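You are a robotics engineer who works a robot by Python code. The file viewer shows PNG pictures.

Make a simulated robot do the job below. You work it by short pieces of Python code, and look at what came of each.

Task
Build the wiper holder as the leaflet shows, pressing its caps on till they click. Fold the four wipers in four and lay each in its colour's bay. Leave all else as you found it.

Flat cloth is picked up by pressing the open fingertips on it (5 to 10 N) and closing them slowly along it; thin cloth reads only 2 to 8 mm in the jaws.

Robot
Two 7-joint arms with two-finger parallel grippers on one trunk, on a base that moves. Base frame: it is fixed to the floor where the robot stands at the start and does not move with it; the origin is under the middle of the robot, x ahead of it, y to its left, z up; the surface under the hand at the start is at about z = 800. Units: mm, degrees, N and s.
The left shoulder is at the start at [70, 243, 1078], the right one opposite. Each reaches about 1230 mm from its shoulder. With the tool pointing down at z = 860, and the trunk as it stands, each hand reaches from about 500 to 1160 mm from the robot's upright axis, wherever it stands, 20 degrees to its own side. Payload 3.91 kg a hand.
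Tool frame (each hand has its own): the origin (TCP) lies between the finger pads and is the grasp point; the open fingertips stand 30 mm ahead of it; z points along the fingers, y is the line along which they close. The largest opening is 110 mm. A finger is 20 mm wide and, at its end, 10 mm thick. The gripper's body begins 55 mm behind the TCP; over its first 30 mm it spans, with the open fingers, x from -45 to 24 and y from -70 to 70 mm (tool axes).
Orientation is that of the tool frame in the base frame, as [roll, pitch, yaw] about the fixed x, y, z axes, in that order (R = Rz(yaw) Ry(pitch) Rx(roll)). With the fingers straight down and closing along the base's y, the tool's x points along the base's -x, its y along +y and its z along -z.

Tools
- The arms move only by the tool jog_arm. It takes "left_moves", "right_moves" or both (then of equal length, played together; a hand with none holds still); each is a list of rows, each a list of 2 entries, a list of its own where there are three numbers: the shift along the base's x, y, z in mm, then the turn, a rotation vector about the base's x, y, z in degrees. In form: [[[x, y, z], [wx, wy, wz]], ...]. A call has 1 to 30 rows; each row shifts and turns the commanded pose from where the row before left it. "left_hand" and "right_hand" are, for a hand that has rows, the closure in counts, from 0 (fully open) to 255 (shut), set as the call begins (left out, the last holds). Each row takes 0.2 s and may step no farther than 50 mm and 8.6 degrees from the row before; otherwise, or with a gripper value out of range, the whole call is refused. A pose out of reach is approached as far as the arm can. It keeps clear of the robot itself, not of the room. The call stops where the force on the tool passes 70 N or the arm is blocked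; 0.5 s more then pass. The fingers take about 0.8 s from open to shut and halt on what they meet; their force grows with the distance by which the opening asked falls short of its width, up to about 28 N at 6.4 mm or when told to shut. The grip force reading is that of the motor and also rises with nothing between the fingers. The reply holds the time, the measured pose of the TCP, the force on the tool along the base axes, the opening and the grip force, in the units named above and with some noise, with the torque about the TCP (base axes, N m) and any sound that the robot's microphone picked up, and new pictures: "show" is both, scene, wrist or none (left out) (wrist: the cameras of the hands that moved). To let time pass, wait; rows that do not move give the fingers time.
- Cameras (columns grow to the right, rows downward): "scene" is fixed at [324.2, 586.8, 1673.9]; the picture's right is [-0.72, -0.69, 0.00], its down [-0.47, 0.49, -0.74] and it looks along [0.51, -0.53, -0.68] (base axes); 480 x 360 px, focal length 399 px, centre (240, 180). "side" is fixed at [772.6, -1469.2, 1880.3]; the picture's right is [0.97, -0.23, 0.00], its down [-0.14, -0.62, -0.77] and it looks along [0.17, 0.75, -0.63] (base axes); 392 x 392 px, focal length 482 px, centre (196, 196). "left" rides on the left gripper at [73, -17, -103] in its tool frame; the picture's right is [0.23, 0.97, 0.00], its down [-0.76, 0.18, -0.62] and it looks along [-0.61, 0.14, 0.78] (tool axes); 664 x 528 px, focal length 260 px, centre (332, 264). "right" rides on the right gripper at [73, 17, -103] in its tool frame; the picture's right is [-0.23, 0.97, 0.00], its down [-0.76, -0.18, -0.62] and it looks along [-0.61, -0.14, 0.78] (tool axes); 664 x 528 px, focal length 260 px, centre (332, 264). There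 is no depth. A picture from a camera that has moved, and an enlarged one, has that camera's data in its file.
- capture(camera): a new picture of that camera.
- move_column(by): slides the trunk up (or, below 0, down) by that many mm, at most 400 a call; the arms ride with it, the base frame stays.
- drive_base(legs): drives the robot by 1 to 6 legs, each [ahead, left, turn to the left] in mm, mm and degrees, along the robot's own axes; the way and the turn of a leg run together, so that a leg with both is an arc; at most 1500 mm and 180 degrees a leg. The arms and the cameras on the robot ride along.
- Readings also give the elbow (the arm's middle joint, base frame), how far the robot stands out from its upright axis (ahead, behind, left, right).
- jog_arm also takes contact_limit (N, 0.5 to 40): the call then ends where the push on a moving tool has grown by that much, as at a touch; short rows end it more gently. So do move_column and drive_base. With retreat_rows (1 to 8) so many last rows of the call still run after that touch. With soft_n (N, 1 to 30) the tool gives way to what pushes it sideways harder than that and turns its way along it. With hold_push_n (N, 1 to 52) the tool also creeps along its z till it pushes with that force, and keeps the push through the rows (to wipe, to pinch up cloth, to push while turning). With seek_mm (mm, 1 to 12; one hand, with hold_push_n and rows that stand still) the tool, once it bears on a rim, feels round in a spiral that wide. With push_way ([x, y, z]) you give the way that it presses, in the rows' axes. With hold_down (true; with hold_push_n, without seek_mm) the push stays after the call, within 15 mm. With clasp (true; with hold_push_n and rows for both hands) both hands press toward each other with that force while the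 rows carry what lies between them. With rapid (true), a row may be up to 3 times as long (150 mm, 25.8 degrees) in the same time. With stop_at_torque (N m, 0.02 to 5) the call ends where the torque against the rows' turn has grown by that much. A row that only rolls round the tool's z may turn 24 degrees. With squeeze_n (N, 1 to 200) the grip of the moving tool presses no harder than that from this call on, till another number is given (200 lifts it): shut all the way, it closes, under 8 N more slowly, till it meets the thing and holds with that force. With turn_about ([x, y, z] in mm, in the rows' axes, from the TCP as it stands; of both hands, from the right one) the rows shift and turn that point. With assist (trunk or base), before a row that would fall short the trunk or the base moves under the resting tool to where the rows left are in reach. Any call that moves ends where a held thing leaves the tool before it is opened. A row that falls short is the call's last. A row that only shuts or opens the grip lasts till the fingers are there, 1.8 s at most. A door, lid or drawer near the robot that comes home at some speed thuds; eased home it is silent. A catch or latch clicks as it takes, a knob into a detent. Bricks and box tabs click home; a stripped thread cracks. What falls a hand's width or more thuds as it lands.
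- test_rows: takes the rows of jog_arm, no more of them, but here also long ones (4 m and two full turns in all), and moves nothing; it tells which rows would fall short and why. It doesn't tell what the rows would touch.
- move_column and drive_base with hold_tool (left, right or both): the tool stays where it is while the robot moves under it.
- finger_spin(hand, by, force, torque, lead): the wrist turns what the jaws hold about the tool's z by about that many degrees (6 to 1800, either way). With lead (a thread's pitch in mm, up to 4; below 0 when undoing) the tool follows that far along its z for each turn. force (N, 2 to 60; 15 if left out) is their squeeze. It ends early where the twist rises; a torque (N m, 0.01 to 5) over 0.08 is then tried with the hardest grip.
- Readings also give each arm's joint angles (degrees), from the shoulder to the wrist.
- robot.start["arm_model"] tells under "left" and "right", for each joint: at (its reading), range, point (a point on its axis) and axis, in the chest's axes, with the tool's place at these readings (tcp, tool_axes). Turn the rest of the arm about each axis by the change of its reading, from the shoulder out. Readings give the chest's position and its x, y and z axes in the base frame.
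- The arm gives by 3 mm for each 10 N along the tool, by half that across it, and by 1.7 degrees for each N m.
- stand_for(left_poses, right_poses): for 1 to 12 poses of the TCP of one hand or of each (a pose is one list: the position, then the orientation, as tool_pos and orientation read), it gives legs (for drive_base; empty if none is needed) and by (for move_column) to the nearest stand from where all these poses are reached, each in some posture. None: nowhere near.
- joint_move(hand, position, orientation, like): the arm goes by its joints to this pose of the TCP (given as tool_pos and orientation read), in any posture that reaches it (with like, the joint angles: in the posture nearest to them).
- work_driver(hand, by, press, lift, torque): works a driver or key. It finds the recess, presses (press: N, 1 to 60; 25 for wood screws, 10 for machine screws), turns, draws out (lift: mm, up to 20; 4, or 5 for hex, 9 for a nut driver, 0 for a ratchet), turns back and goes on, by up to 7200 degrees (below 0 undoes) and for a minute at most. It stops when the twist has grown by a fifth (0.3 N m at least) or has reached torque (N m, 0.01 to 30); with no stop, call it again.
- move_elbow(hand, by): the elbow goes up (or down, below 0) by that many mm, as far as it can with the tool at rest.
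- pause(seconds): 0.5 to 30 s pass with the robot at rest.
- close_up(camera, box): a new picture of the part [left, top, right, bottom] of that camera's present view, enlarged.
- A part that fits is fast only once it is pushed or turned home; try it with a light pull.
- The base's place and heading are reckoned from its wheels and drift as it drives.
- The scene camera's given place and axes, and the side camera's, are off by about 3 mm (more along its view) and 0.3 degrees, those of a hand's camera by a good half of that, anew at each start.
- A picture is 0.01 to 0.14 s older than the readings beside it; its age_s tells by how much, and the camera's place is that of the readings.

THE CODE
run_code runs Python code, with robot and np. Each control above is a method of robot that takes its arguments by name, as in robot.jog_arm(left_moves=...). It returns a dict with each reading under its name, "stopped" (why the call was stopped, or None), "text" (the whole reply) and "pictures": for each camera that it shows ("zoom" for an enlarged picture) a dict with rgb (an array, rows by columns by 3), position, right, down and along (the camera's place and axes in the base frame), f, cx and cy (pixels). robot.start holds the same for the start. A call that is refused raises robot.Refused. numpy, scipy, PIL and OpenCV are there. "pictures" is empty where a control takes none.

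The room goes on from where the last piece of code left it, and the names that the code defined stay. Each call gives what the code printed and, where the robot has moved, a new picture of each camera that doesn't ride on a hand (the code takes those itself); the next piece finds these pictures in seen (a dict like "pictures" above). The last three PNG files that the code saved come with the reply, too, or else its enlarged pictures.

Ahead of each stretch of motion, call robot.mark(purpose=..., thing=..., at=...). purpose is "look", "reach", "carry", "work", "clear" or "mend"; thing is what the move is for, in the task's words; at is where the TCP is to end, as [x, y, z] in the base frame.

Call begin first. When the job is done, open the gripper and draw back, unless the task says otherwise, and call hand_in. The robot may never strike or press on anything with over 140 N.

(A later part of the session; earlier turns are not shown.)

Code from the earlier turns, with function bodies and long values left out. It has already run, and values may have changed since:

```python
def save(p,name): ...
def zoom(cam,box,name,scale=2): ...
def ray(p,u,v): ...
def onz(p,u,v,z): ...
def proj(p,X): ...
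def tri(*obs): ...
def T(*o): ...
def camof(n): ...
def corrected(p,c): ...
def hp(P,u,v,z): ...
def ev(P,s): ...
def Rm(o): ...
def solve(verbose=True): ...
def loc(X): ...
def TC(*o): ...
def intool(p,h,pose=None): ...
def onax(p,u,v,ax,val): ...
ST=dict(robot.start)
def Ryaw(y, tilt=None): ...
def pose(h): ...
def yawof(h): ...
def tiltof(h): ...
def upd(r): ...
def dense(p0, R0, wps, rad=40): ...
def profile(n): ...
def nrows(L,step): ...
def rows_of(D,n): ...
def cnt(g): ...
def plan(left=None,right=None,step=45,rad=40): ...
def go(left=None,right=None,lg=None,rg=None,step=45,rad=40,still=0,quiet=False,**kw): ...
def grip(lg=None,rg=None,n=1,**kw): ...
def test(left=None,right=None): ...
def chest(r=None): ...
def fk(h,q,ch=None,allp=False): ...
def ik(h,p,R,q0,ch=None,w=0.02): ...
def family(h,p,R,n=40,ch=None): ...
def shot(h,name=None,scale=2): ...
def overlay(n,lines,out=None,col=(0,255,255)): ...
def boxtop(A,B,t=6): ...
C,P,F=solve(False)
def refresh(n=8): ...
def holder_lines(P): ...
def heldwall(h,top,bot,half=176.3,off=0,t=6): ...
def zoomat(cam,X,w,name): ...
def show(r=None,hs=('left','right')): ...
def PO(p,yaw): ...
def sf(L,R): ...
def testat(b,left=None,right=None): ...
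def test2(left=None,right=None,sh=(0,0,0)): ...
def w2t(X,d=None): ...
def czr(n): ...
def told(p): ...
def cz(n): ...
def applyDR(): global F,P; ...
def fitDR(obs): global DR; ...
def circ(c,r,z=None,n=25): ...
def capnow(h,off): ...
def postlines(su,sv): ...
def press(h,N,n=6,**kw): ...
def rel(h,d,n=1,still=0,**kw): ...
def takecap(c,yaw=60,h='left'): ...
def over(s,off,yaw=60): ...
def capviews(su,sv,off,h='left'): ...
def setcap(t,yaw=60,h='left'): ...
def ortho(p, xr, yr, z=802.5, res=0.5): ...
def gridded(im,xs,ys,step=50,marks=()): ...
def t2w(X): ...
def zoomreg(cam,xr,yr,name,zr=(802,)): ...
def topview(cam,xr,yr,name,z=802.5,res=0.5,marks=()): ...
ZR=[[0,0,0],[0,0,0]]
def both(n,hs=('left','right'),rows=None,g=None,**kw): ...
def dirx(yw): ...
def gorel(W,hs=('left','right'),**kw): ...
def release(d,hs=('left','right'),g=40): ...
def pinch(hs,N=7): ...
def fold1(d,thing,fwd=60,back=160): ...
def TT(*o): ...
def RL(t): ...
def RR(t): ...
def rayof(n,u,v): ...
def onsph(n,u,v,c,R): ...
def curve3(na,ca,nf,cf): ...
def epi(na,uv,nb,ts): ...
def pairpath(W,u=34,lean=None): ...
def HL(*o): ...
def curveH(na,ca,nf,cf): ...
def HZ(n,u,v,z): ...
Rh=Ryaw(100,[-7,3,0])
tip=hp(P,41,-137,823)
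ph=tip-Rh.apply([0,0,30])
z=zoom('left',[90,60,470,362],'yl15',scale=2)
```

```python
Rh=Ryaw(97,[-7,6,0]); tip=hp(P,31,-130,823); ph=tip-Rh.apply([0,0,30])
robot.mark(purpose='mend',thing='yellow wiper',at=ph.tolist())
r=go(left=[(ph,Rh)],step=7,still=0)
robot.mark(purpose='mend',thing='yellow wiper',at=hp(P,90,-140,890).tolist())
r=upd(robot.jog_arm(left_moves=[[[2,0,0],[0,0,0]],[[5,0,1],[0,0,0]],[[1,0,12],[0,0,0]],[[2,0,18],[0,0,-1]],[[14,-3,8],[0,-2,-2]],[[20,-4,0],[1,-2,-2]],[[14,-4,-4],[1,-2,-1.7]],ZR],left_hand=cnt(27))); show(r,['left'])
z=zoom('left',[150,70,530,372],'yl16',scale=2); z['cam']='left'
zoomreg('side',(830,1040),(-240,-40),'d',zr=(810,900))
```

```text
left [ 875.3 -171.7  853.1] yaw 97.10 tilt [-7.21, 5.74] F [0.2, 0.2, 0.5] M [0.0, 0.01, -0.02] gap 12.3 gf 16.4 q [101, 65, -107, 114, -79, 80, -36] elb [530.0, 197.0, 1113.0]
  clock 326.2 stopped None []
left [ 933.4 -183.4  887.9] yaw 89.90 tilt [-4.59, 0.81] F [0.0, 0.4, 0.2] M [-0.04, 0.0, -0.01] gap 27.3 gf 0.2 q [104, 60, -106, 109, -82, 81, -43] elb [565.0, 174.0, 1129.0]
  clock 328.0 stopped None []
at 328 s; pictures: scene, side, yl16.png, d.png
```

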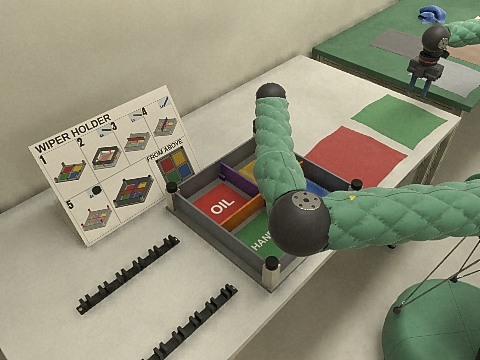

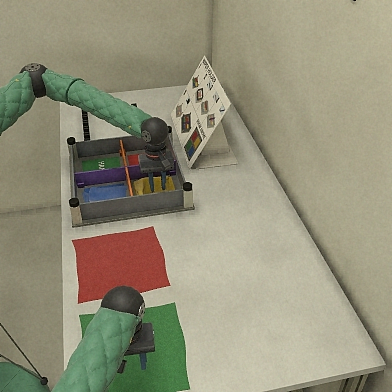

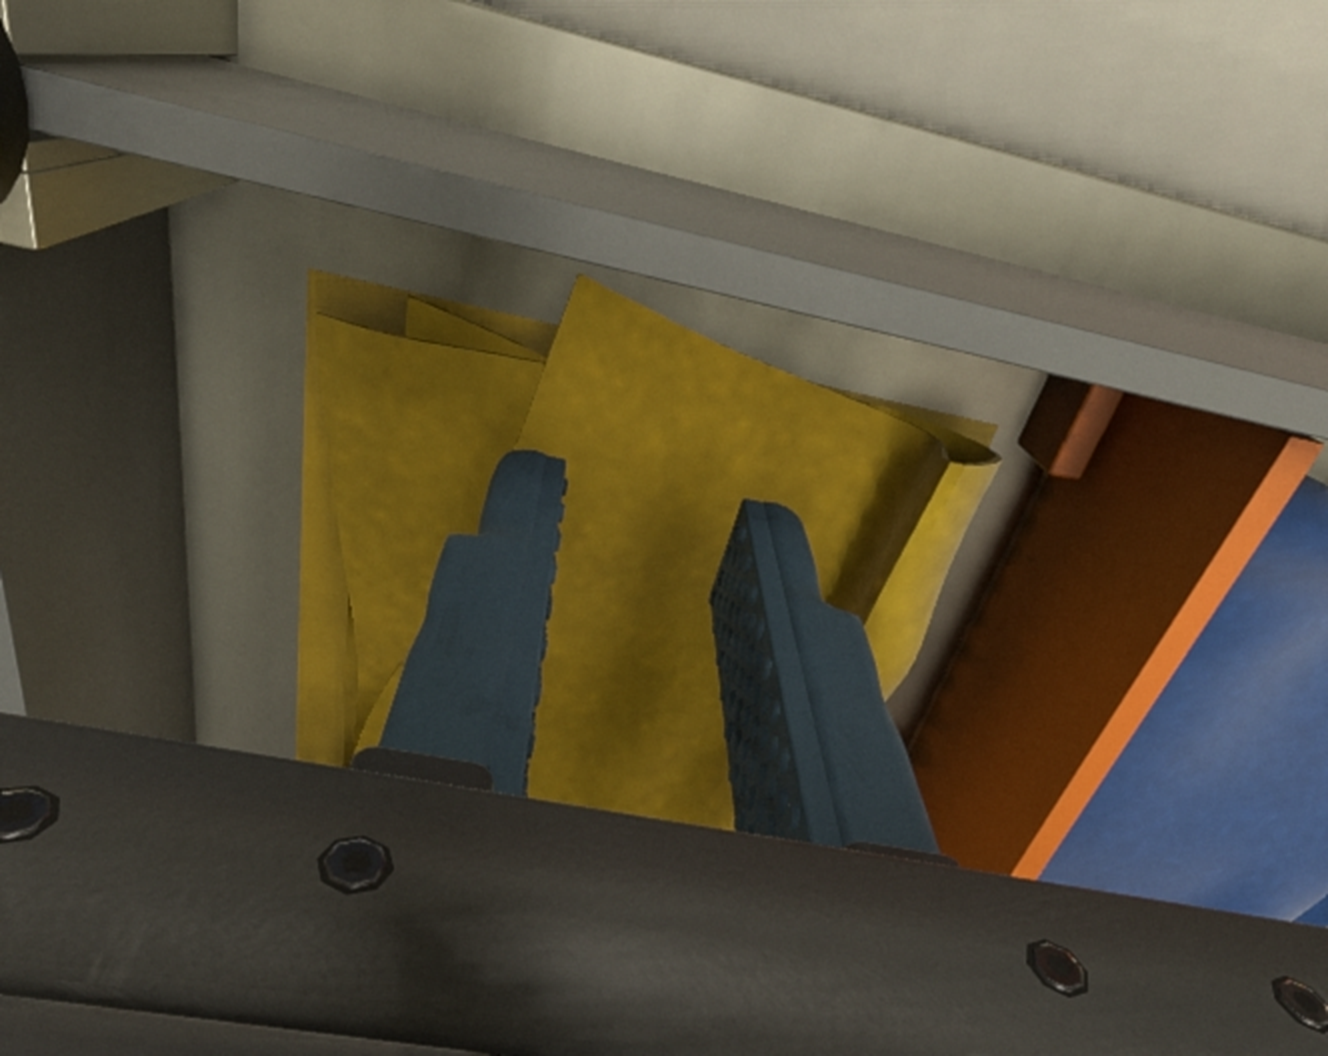

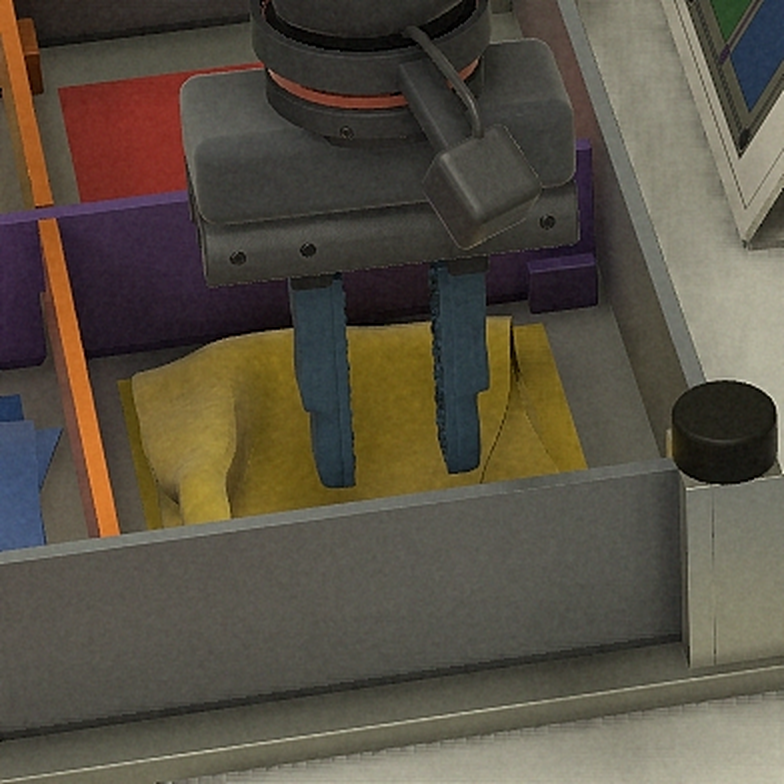

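```python
n='yl16'
print('L1',HZ(n,582,275,813),'L1 edge',HZ(n,660,315,813),HZ(n,740,352,813),HZ(n,880,410,816),'L2',HZ(n,318,314,814),'L2 edge',HZ(n,420,340,814),HZ(n,545,362,814),'L3',HZ(n,409,296,813),HZ(n,540,356,813))
print('label corner',HZ(n,310,269,811),HZ(n,997,425,811),'tube',HZ(n,1000,460,825))
print('L1 free edge',[HZ(n,*uv,815) for uv in((548,360),(520,445),(395,675))])
z=zoom('left',[220,130,380,260],'yl17',scale=2); z['cam']='left'
```

```text
L1 [ 107. -169.] L1 edge [  91. -165.] [  74. -161.] [  44. -157.] L2 [ 154. -151.] L2 edge [ 135. -151.] [ 111. -152.] L3 [ 138. -158.] [ 112. -152.]
label corner [ 157. -158.] [  16. -158.] tube [  20. -155.]
L1 free edge [array([ 111., -152.]), array([ 113., -134.]), array([134., -72.])]
at 328 s; pictures: yl17.png
```

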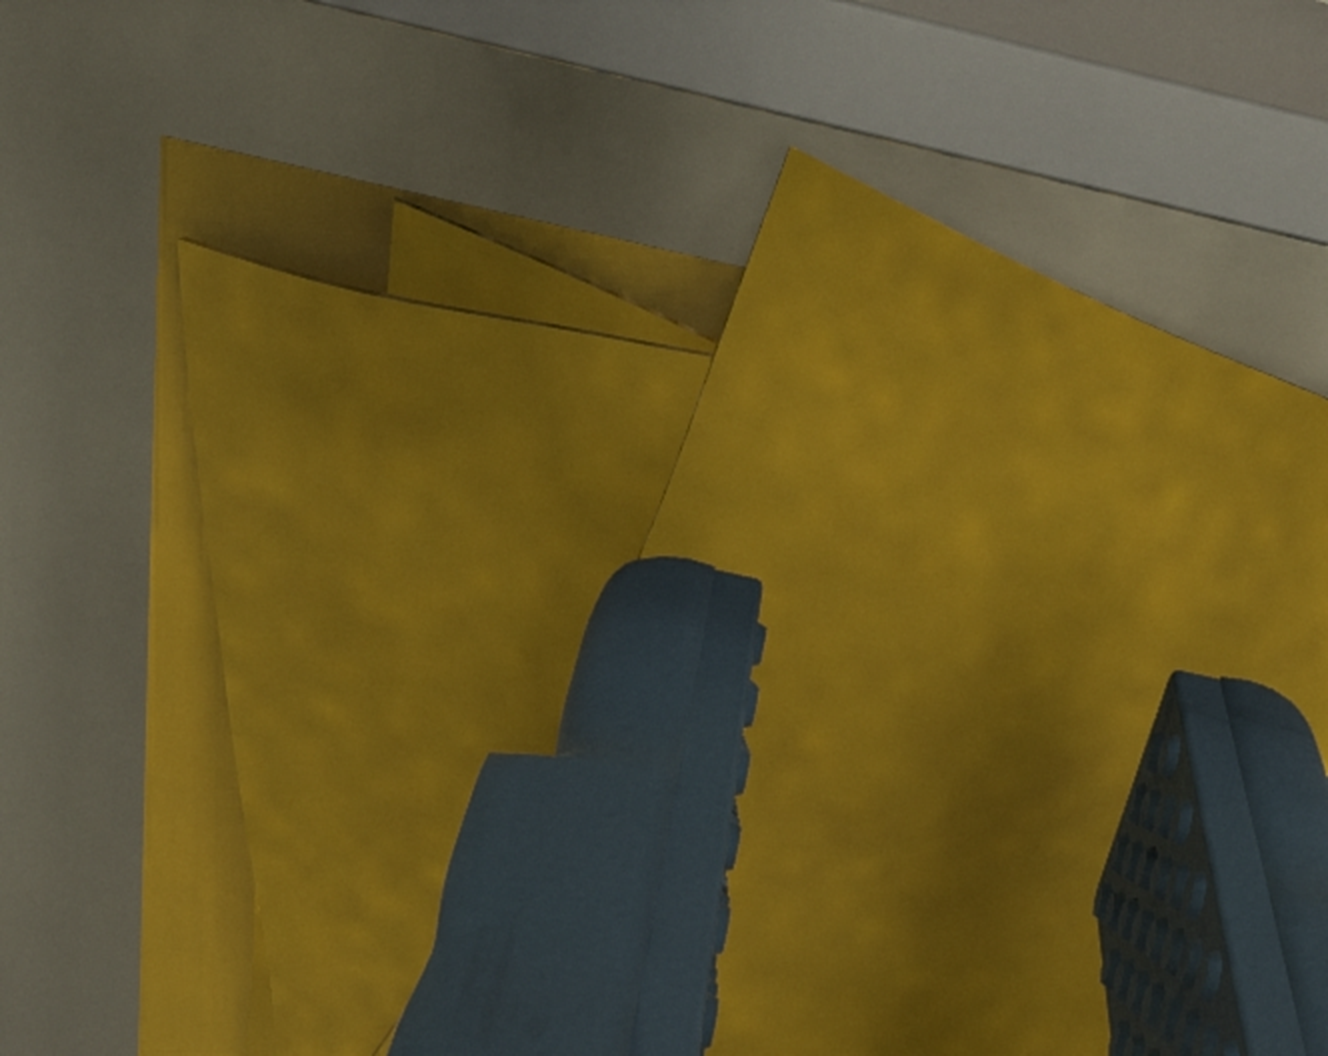

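```python
Rh=Ryaw(86.5,[0,0,0]); pg=hp(P,92,-165,846)
robot.mark(purpose='mend',thing='yellow wiper',at=(pg-[0,0,4]).tolist())
r=go(left=[(pg+[0,2,18],Rh,10),(pg,Rh)],lg=24,step=14,still=0)
M0=np.array(ST['left_wrist_torque']) if 'left_wrist_torque' in ST else None
r=both(4,('left',),rows=[[[0,0,-3],[0,0,0]]],hold_push_n=5)
print([k for k in ST if k.startswith('left')])
```

```text
left [ 933.  -209.1  845.7] yaw 86.60 tilt [-0.01, -0.1] F [-0.2, 0.5, 0.4] M [-0.05, -0.02, -0.02] gap 24.4 gf 0.1 q [101, 57, -107, 110, -88, 80, -41] elb [592.0, 157.0, 1126.0]
  clock 329.5 stopped None []
left [ 933.4 -210.   842.4] yaw 86.60 tilt [-0.01, -0.2] F [-1.0, 0.9, 6.3] M [-0.01, 0.05, 0.0] gap 24.4 gf 0.0 q [100, 57, -107, 110, -88, 80, -41] elb [594.0, 156.0, 1124.0]
  clock 330.7 stopped None ['left_mean force: [-0.61, 0.66, 5.81]', 'right_mean force: [0.7, 0.35, 0.01]']
['left_tool_pos', 'left_orientation', 'left_wrist_force', 'left_moment', 'left_finger_gap', 'left_grasp_force', 'left_joint angles', 'left_elbow', "left joints allow a turn about the tool's z of", 'left_mean force']
at 331 s; pictures: scene, side
```

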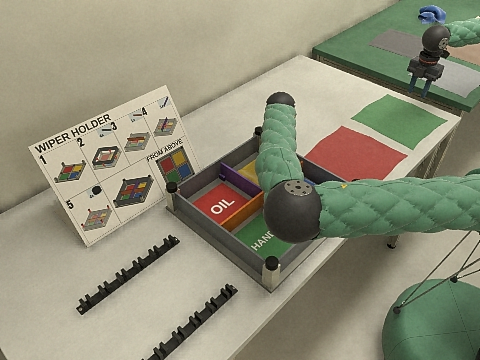

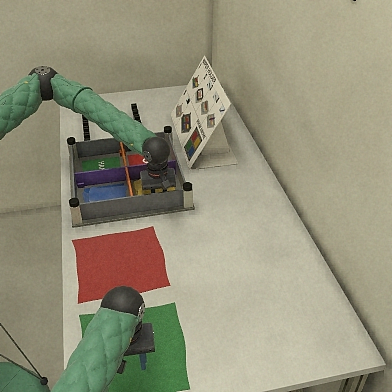

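```python
r=both(3,('left',),g=0,hold_push_n=5,squeeze_n=20)
z=zoom('left',[150,130,530,372],'yl18',scale=2); z['cam']='left'
zoomreg('side',(830,1040),(-240,-40),'d',zr=(810,900))
```

```text
left [ 933.5 -209.9  842.5] yaw 86.60 tilt [0.08, -0.31] F [-0.6, 0.1, 3.7] M [-0.03, 0.02, 0.01] gap 0.0 gf 11.0 q [100, 57, -107, 110, -88, 80, -41] elb [594.0, 156.0, 1124.0]
  clock 332.5 stopped None ['left_mean force: [0.05, 0.21, 4.86]', 'right_mean force: [0.67, 0.43, -0.02]']
at 332 s; pictures: scene, side, yl18.png, d.png
```

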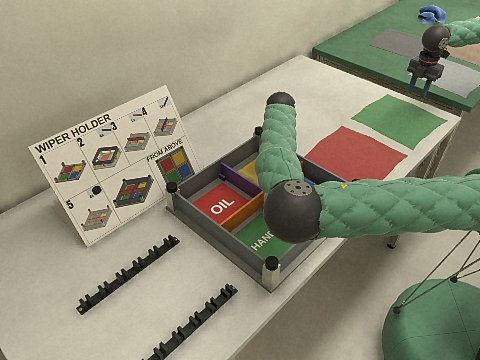

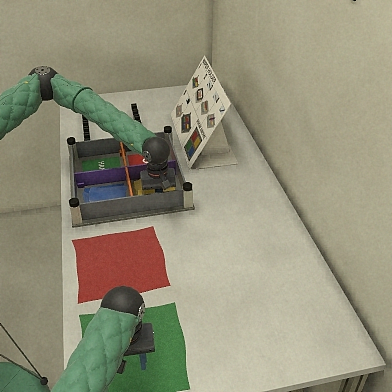

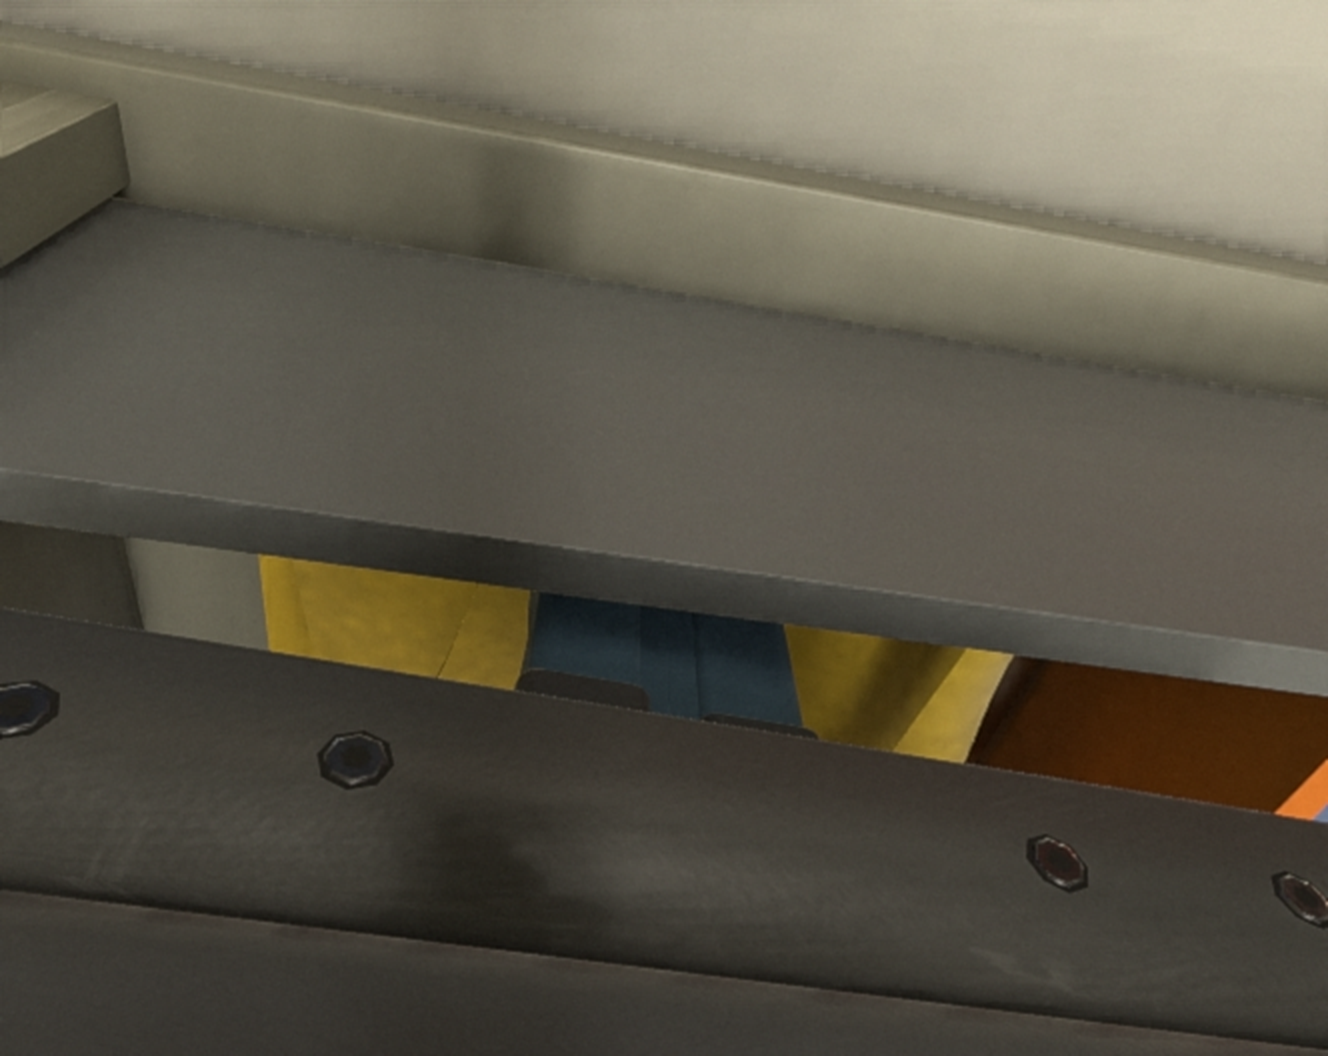

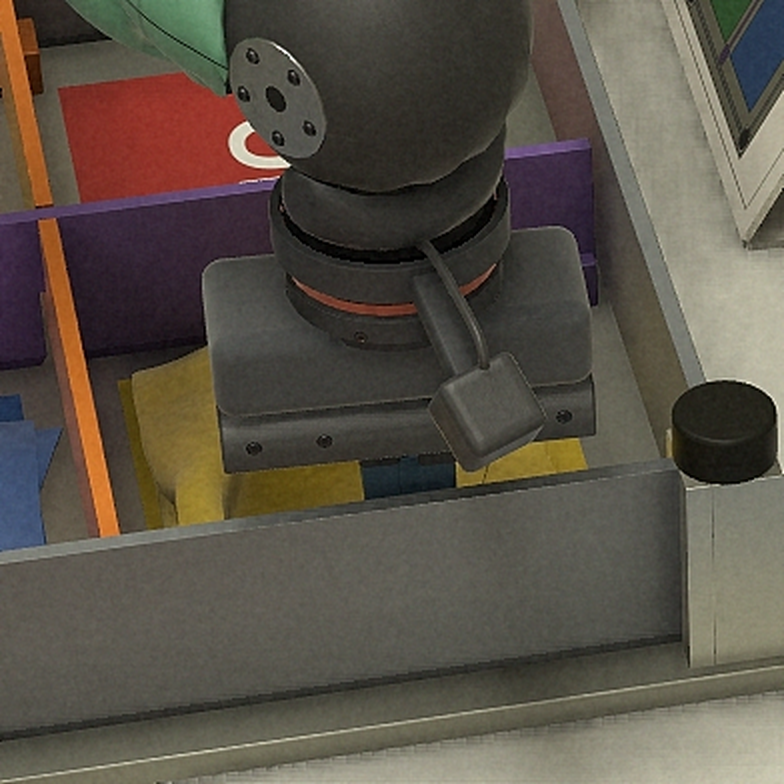

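```python
Rh=Ryaw(82.5,[0,0.7,0]); pg=hp(P,84,-163.5,846.5)
robot.mark(purpose='mend',thing='yellow wiper',at=(pg-[0,0,4]).tolist())
r=rel('left',[0,0,6],n=1)
r=go(left=[(pg,Rh)],lg=40,step=3,still=1)
r=both(4,('left',),rows=[[[0,0,-3],[0,0,0]]],hold_push_n=7)
```

```text
left [ 933.1 -209.7  847. ] yaw 86.60 tilt [0.09, -0.21] F [-0.3, 0.5, 0.3] M [-0.05, -0.06, 0.0] gap 0.0 gf 11.4 q [100, 57, -107, 110, -88, 80, -41] elb [593.0, 156.0, 1126.0]
  clock 333.2 stopped None []
left [ 925.2 -209.1  846.2] yaw 82.50 tilt [-0.13, 0.52] F [0.0, 0.6, 0.4] M [-0.06, 0.01, 0.01] gap 40.0 gf 0.0 q [100, 58, -107, 111, -88, 80, -45] elb [589.0, 159.0, 1124.0]
  clock 335.5 stopped None []
left [ 925.3 -208.7  842.6] yaw 82.50 tilt [0.07, 0.5] F [0.4, 1.0, 5.8] M [0.05, 0.02, -0.01] gap 40.0 gf 0.0 q [100, 58, -107, 111, -88, 80, -45] elb [590.0, 159.0, 1122.0]
  clock 336.7 stopped None ['left_mean force: [0.05, 1.23, 7.98]', 'right_mean force: [0.7, 0.44, 0.04]']
at 337 s; pictures: scene, side
```

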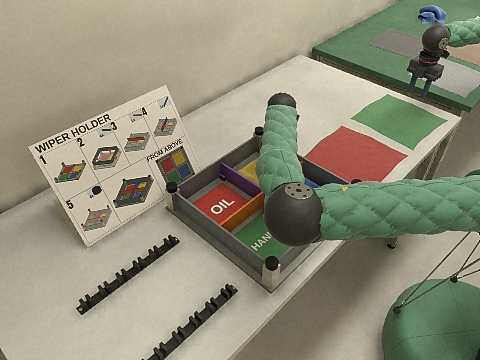

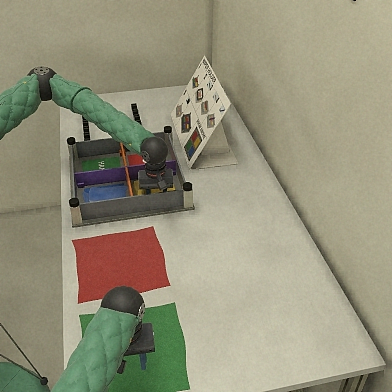

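```python
r=both(3,('left',),g=0,hold_push_n=7,squeeze_n=20)
z=zoom('left',[150,130,530,372],'yl18',scale=2); z['cam']='left'
zoomreg('side',(830,1040),(-240,-40),'d',zr=(810,900))
```

```text
left [ 925.4 -208.8  842.4] yaw 82.50 tilt [-0.13, 0.52] F [-1.6, 0.1, 6.9] M [0.02, 0.06, 0.01] gap 2.5 gf 17.1 q [100, 58, -107, 111, -88, 80, -45] elb [589.0, 159.0, 1121.0]
  clock 339.1 stopped None ['left_mean force: [-1.4, 0.31, 7.02]', 'right_mean force: [0.69, 0.42, 0.06]']
at 339 s; pictures: scene, side, yl18.png, d.png
```

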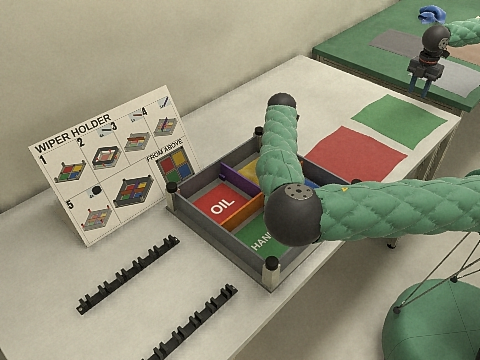

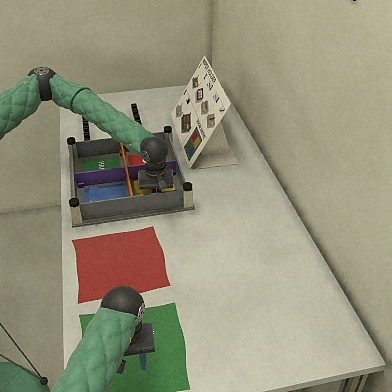

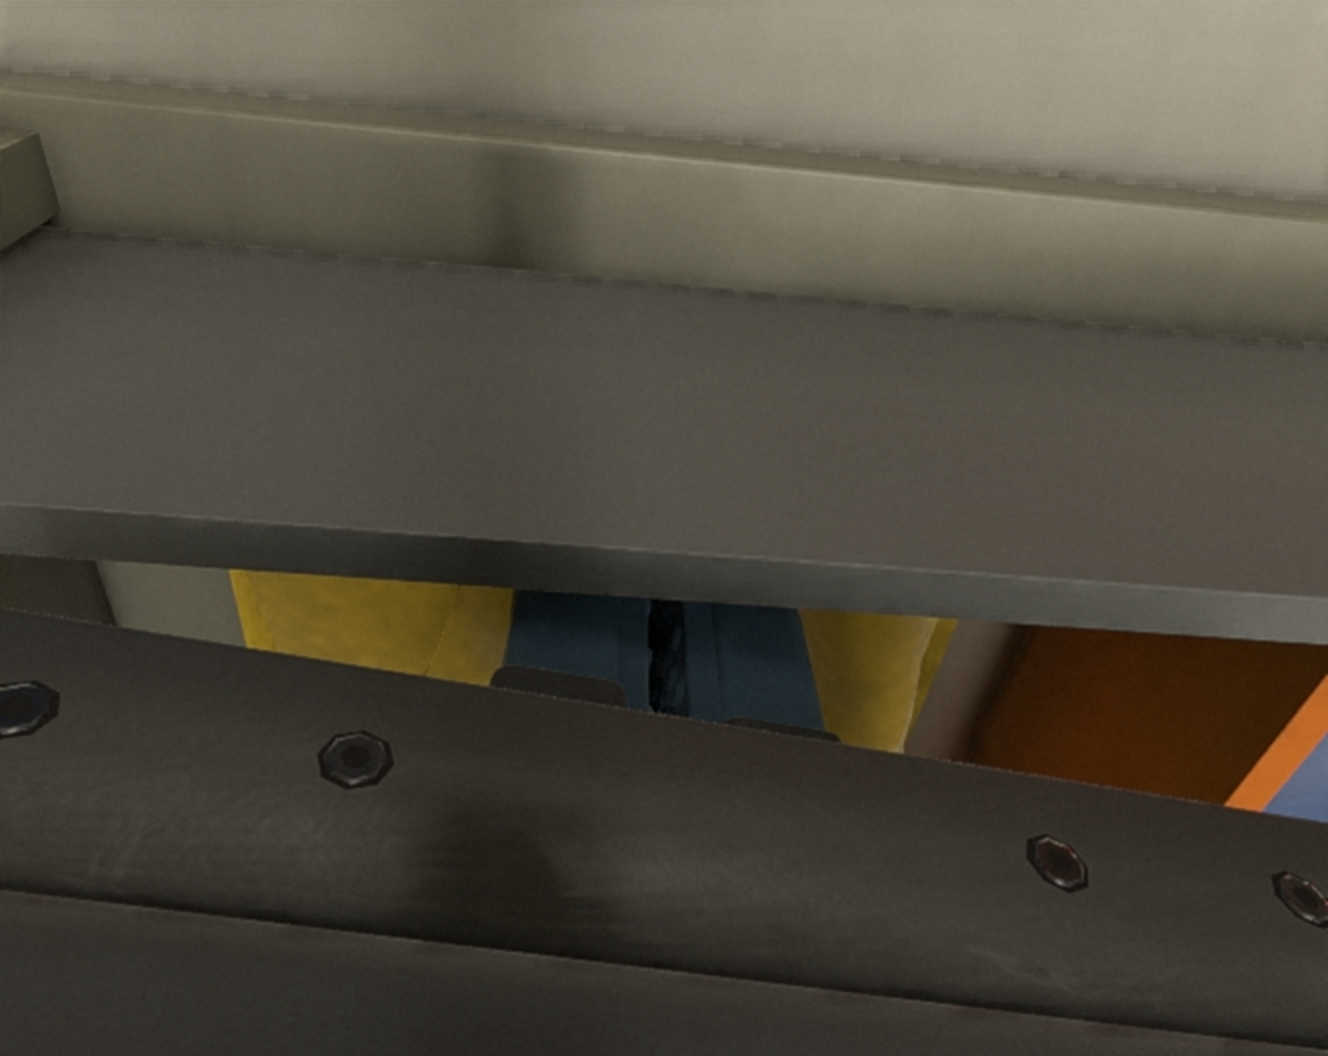

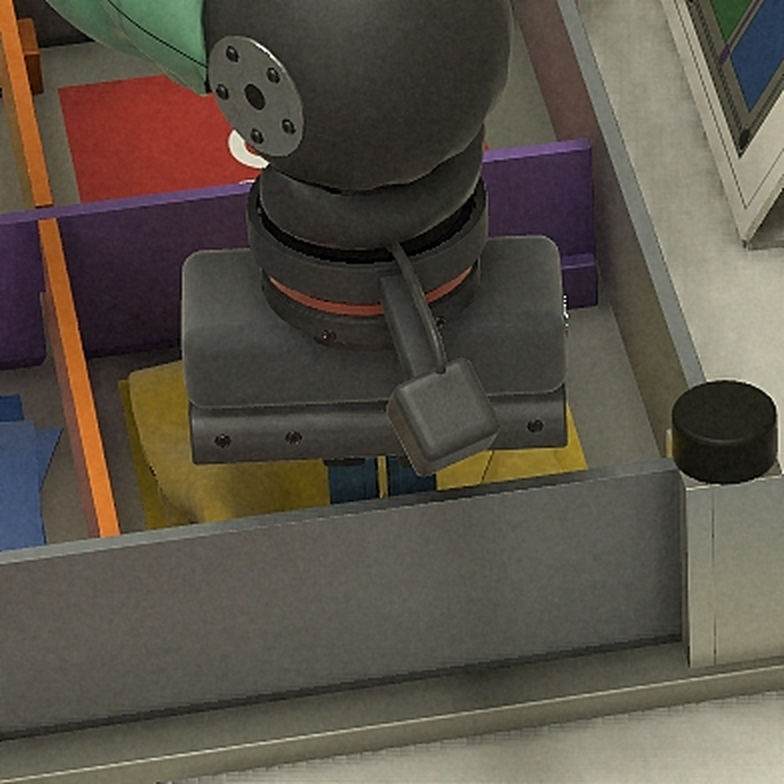

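```python
pe=hp(P,109,-146,858)
robot.mark(purpose='mend',thing='yellow wiper',at=pe.tolist())
r=go(left=[(hp(P,82,-156,872),Ryaw(85,[-3,0,0]),10),(hp(P,95,-148,876),Ryaw(88,[-6,0,0]),10),(pe,Ryaw(90,[-7,0,0]))],step=9,still=1)
z=zoom('left',[150,70,530,372],'yl19',scale=2); z['cam']='left'
zoomreg('side',(830,1040),(-240,-40),'d',zr=(810,900))
```

```text
left [ 950.3 -191.   855. ] yaw 89.90 tilt [-6.88, 0.31] F [-0.3, 0.5, 0.4] M [-0.03, -0.04, -0.02] gap 2.5 gf 17.3 q [98, 60, -104, 107, -83, 77, -44] elb [577.0, 168.0, 1113.0]
  clock 341.6 stopped None []
at 342 s; pictures: scene, side, yl19.png, d.png
```

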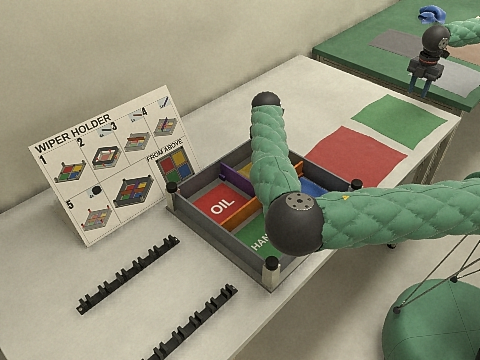

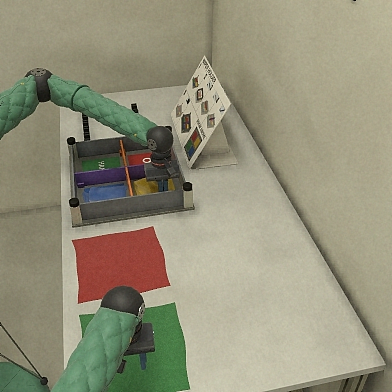

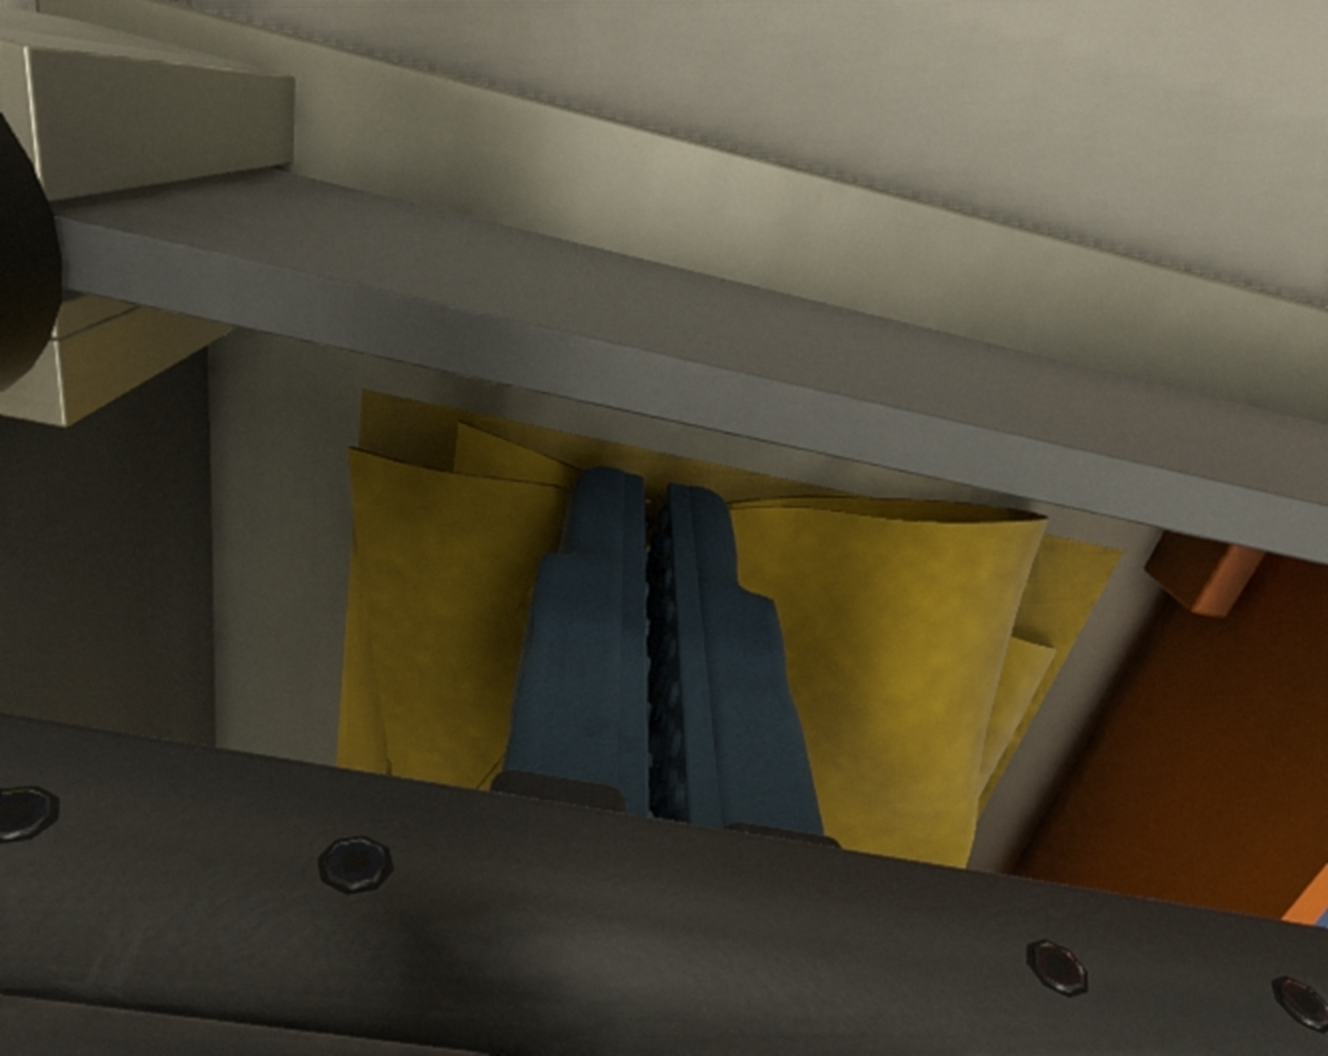

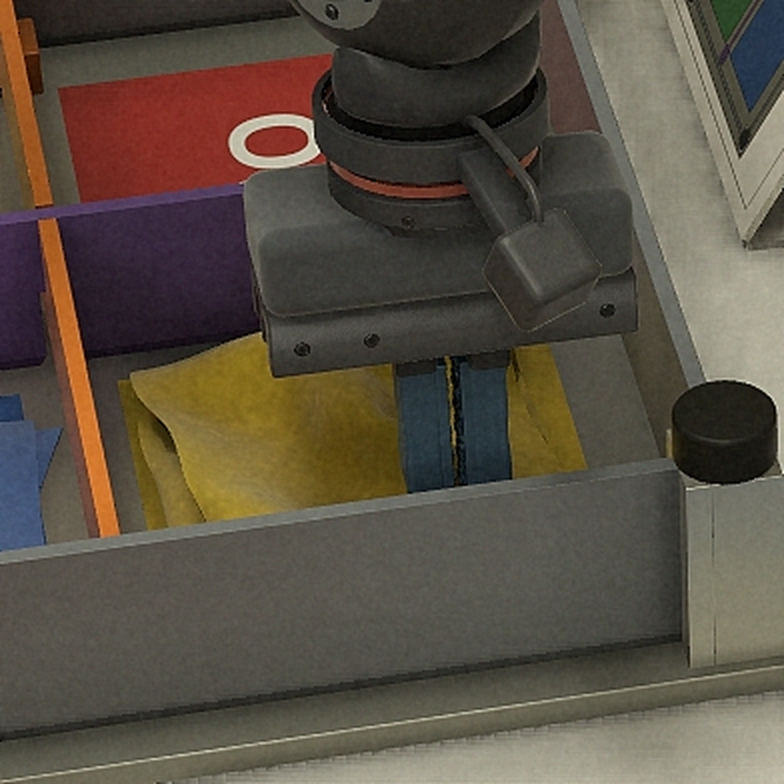

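```python
robot.mark(purpose='clear',thing='yellow wiper',at=(pose('left')[0]+[22,4,70]).tolist())
rows=[[[2,0,0],[0,0,0]],[[7,0,1],[0,0,0]],[[7,0,4],[0,0,0]],[[5,0,12],[0,0,0]],[[1,2,24],[2,0,0]],[[0,2,30],[2,0,0]],ZR]
r=both(0,('left',),rows=rows,g=40)
z=zoom('left',[150,70,530,372],'yl20',scale=2); z['cam']='left'
zoomreg('side',(830,1040),(-240,-40),'d',zr=(810,900))
```

```text
left [ 973.1 -186.8  925.4] yaw 89.80 tilt [-3.1, 0.11] F [-0.1, 0.5, 0.3] M [-0.06, -0.01, -0.01] gap 40.5 gf 0.0 q [104, 57, -103, 104, -81, 84, -44] elb [590.0, 155.0, 1147.0]
  clock 343.5 stopped None []
at 343 s; pictures: scene, side, yl20.png, d.png
```

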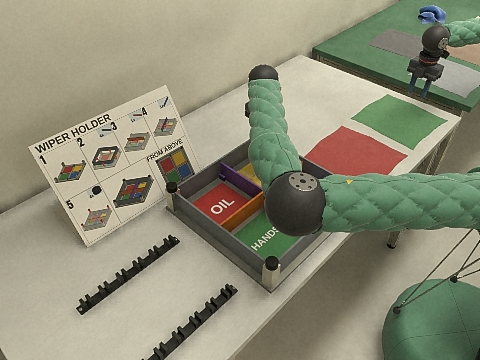

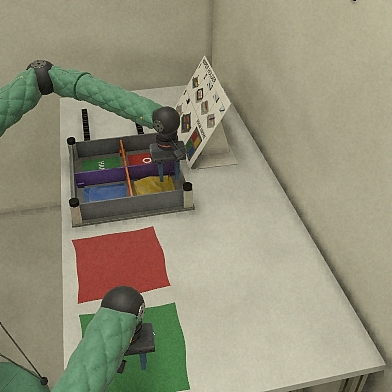

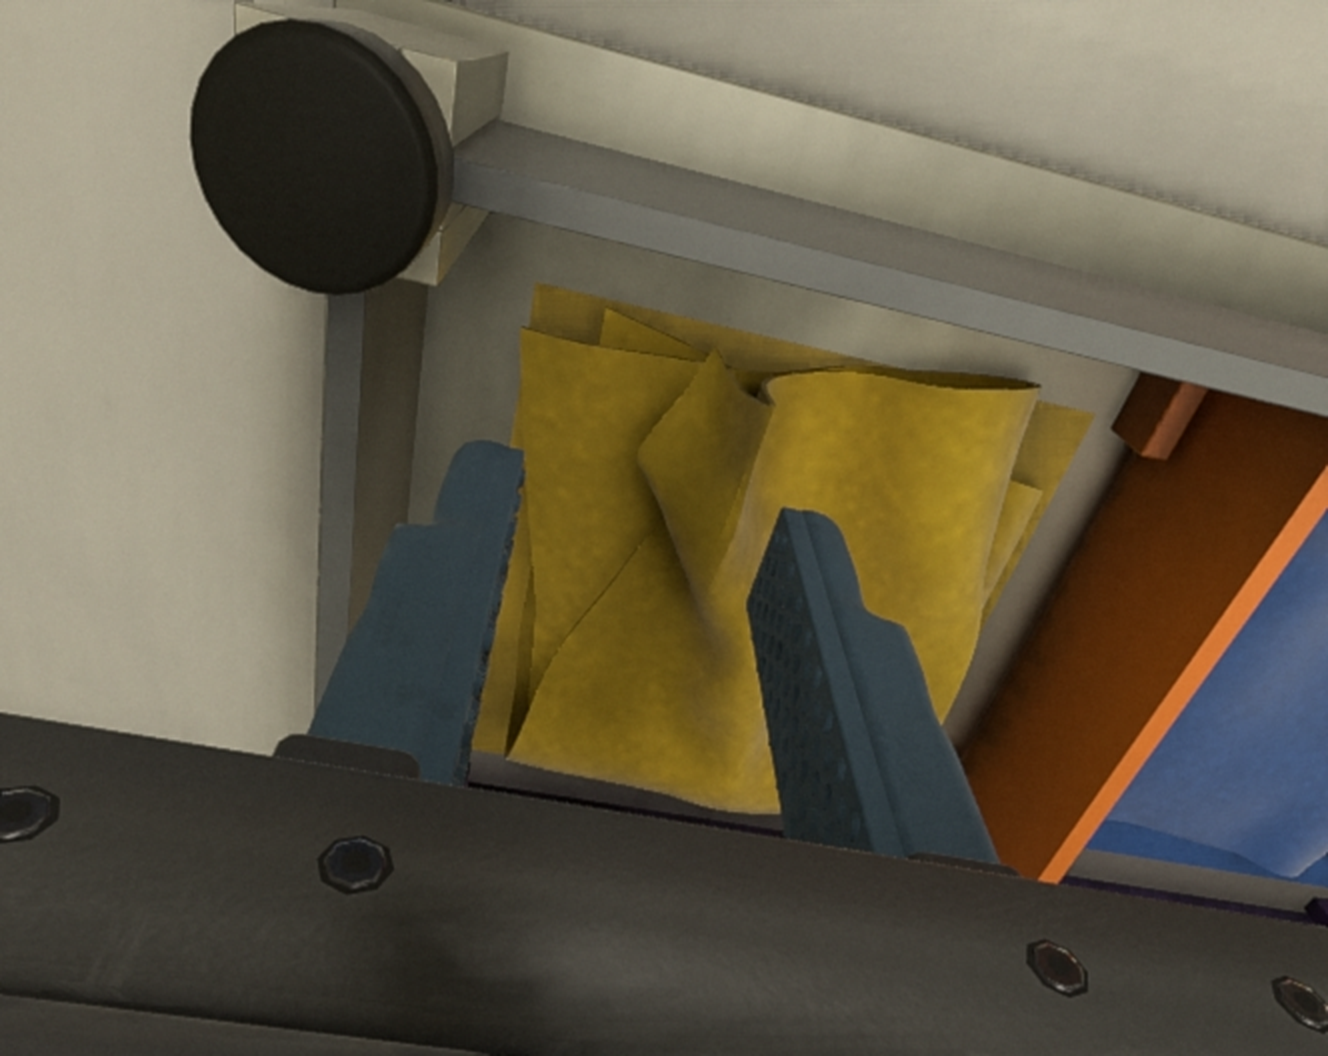

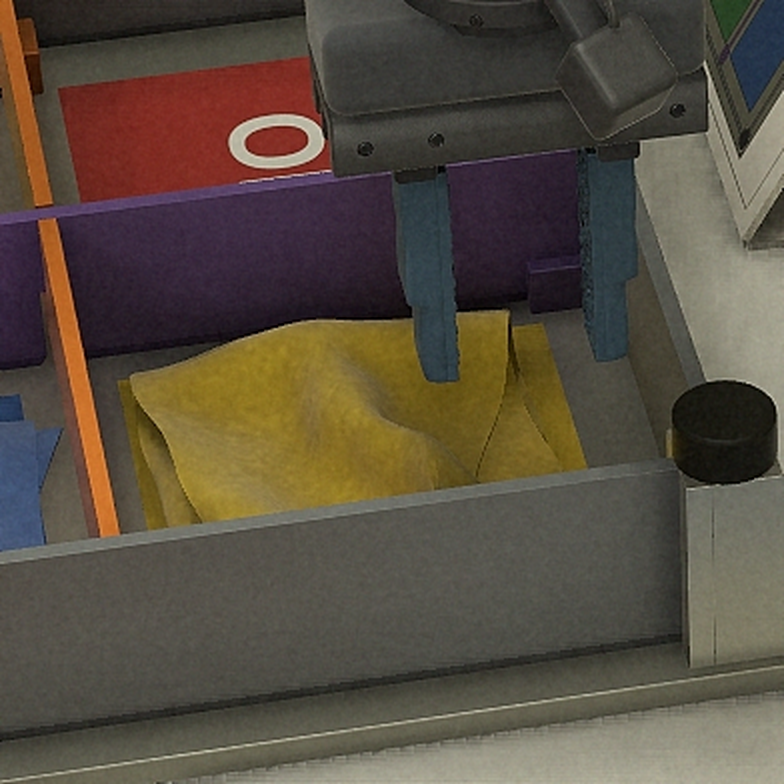

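```python
z=zoom('left',[310,150,420,270],'yl21',scale=2); z['cam']='left'
n='yl20'
print('tip',[HZ(n,716,350,z) for z in(815,820,825)],'elbow',[HZ(n,640,458,z) for z in (815,825,835)],'ridge end',[HZ(n,771,405,z) for z in (825,830,835,840)],'base',HZ(n,760,385,816),HZ(n,850,372,816))
print('L2',HZ(n,522,327,814),'L3',HZ(n,606,309,813),'tube',HZ(n,1038,386,822),'btube',HZ(n,1040,490,820))
zoomreg('side',(900,1000),(-190,-90),'d',zr=(810,850))
```

```text
tip [array([ 114., -154.]), array([ 115., -155.]), array([ 116., -156.])] elbow [array([ 125., -124.]), array([ 127., -128.]), array([ 128., -132.])] ridge end [array([ 100., -147.]), array([ 101., -148.]), array([ 102., -150.]), array([ 103., -151.])] base [ 102. -148.] [  82. -156.]
L2 [ 159. -149.] L3 [ 141. -157.] tube [  40. -164.] btube [  26. -139.]
at 343 s; pictures: yl21.png, d.png
```

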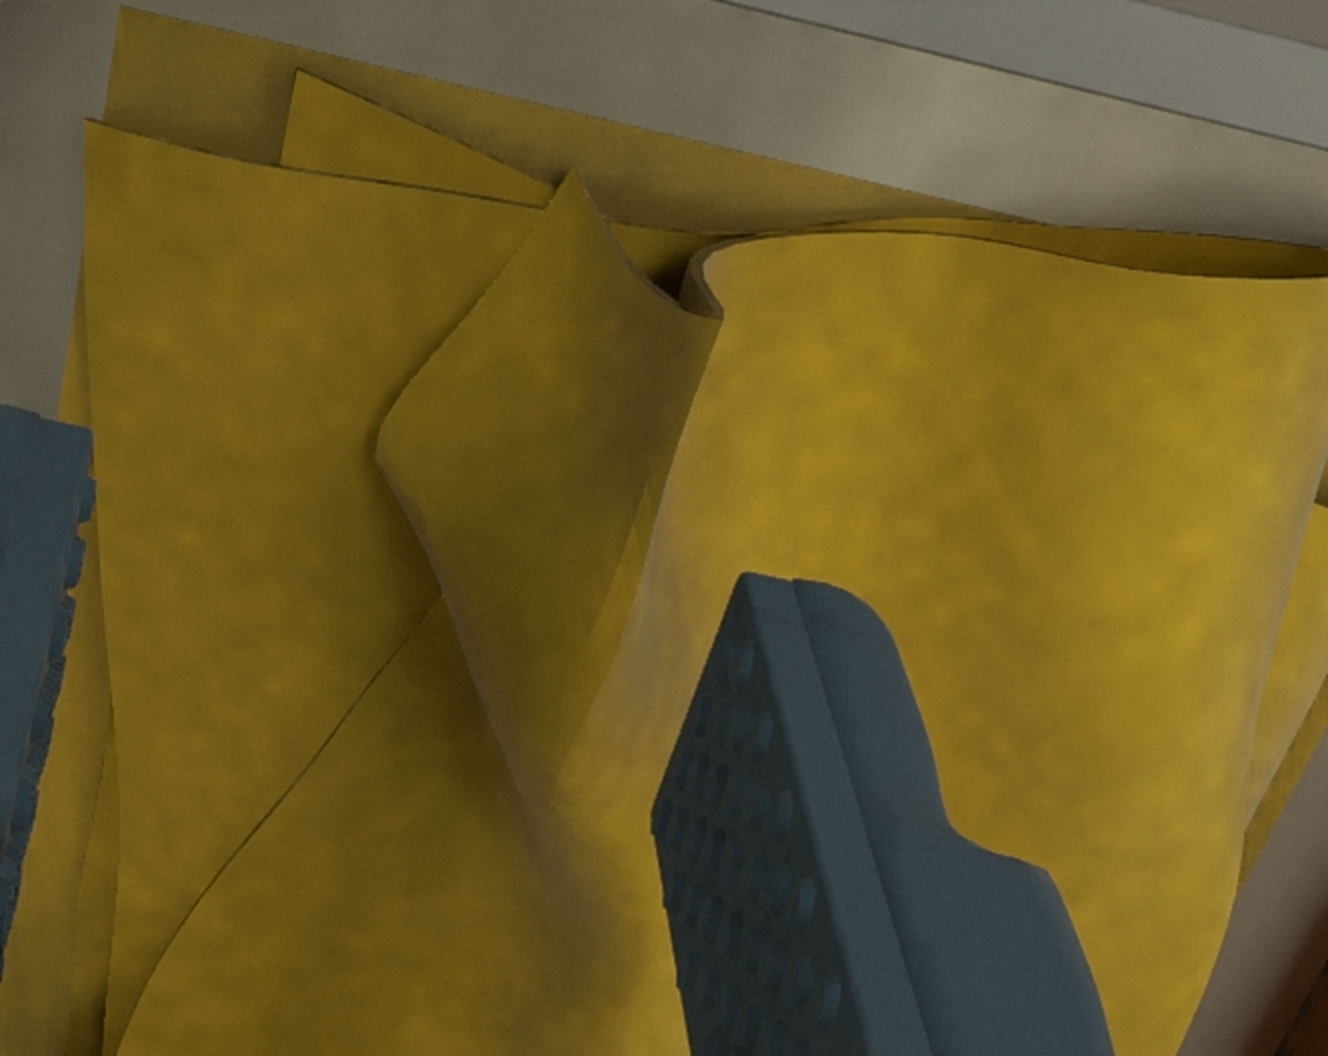

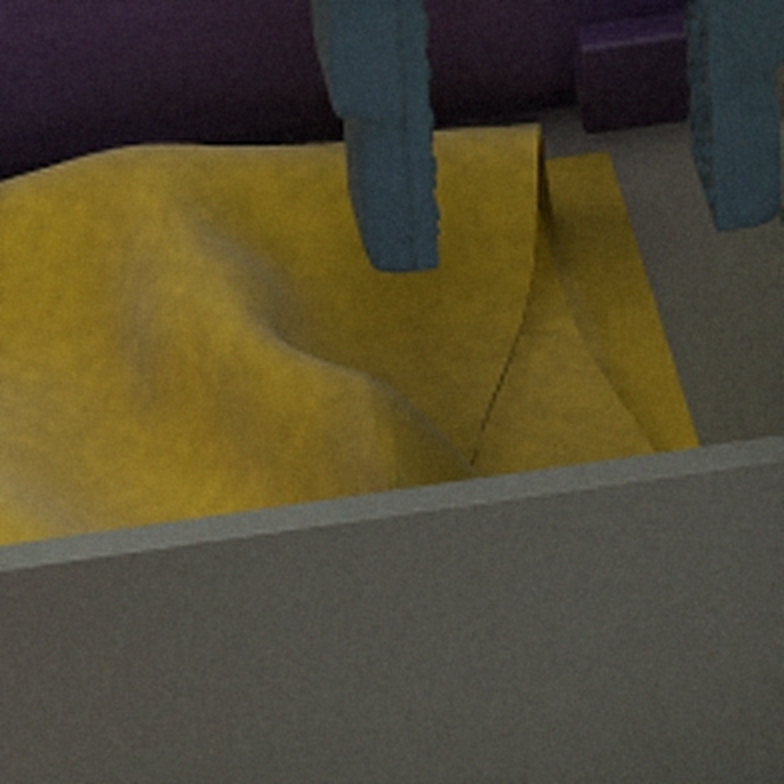

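```python
Rg=Ryaw(90,[-6,0,0]); tip=hp(P,104,-146,818.5); pg=tip-Rg.apply([0,0,30])
robot.mark(purpose='mend',thing='yellow wiper',at=pg.tolist())
r=go(left=[(pg+[2,0,32],Rg,18),(pg,Rg)],step=16,still=0)
r=grip(lg=0,n=2)
z=zoom('left',[150,70,530,372],'yl22',scale=2); z['cam']='left'
if ST['left_finger_gap']>1.2:
    r=go(left=[(pg+[-3,0,42],Rg)],step=12,still=0)
    z=zoom('left',[150,70,530,372],'yl23',scale=2); z['cam']='left'
    zoomreg('side',(830,1040),(-240,-40),'d',zr=(810,900))
```

```text
left [ 944.7 -187.7  848.8] yaw 89.80 tilt [-5.99, -0.08] F [-0.1, 0.7, 0.4] M [-0.06, -0.01, -0.01] gap 40.5 gf 0.0 q [98, 60, -104, 108, -85, 77, -44] elb [574.0, 171.0, 1115.0]
  clock 345.2 stopped None []
left [ 944.9 -188.   848.5] yaw 89.80 tilt [-5.99, 0.22] F [-0.1, 0.4, 0.3] M [-0.02, -0.01, 0.0] gap 2.8 gf 16.7 q [98, 60, -104, 108, -84, 77, -44] elb [575.0, 170.0, 1114.0]
  clock 347.4 stopped None ['left_mean force: [0.11, 0.41, 0.48]', 'right_mean force: [0.49, 0.38, 0.21]']
left [ 942.  -187.9  890.6] yaw 90.30 tilt [-5.59, -0.13] F [-0.1, 0.4, 0.2] M [-0.03, -0.02, -0.01] gap 2.8 gf 16.4 q [100, 60, -102, 109, -83, 81, -43] elb [570.0, 173.0, 1126.0]
  clock 348.7 stopped None []
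at 349 s; pictures: scene, side, yl22.png, yl23.png, d.png
```

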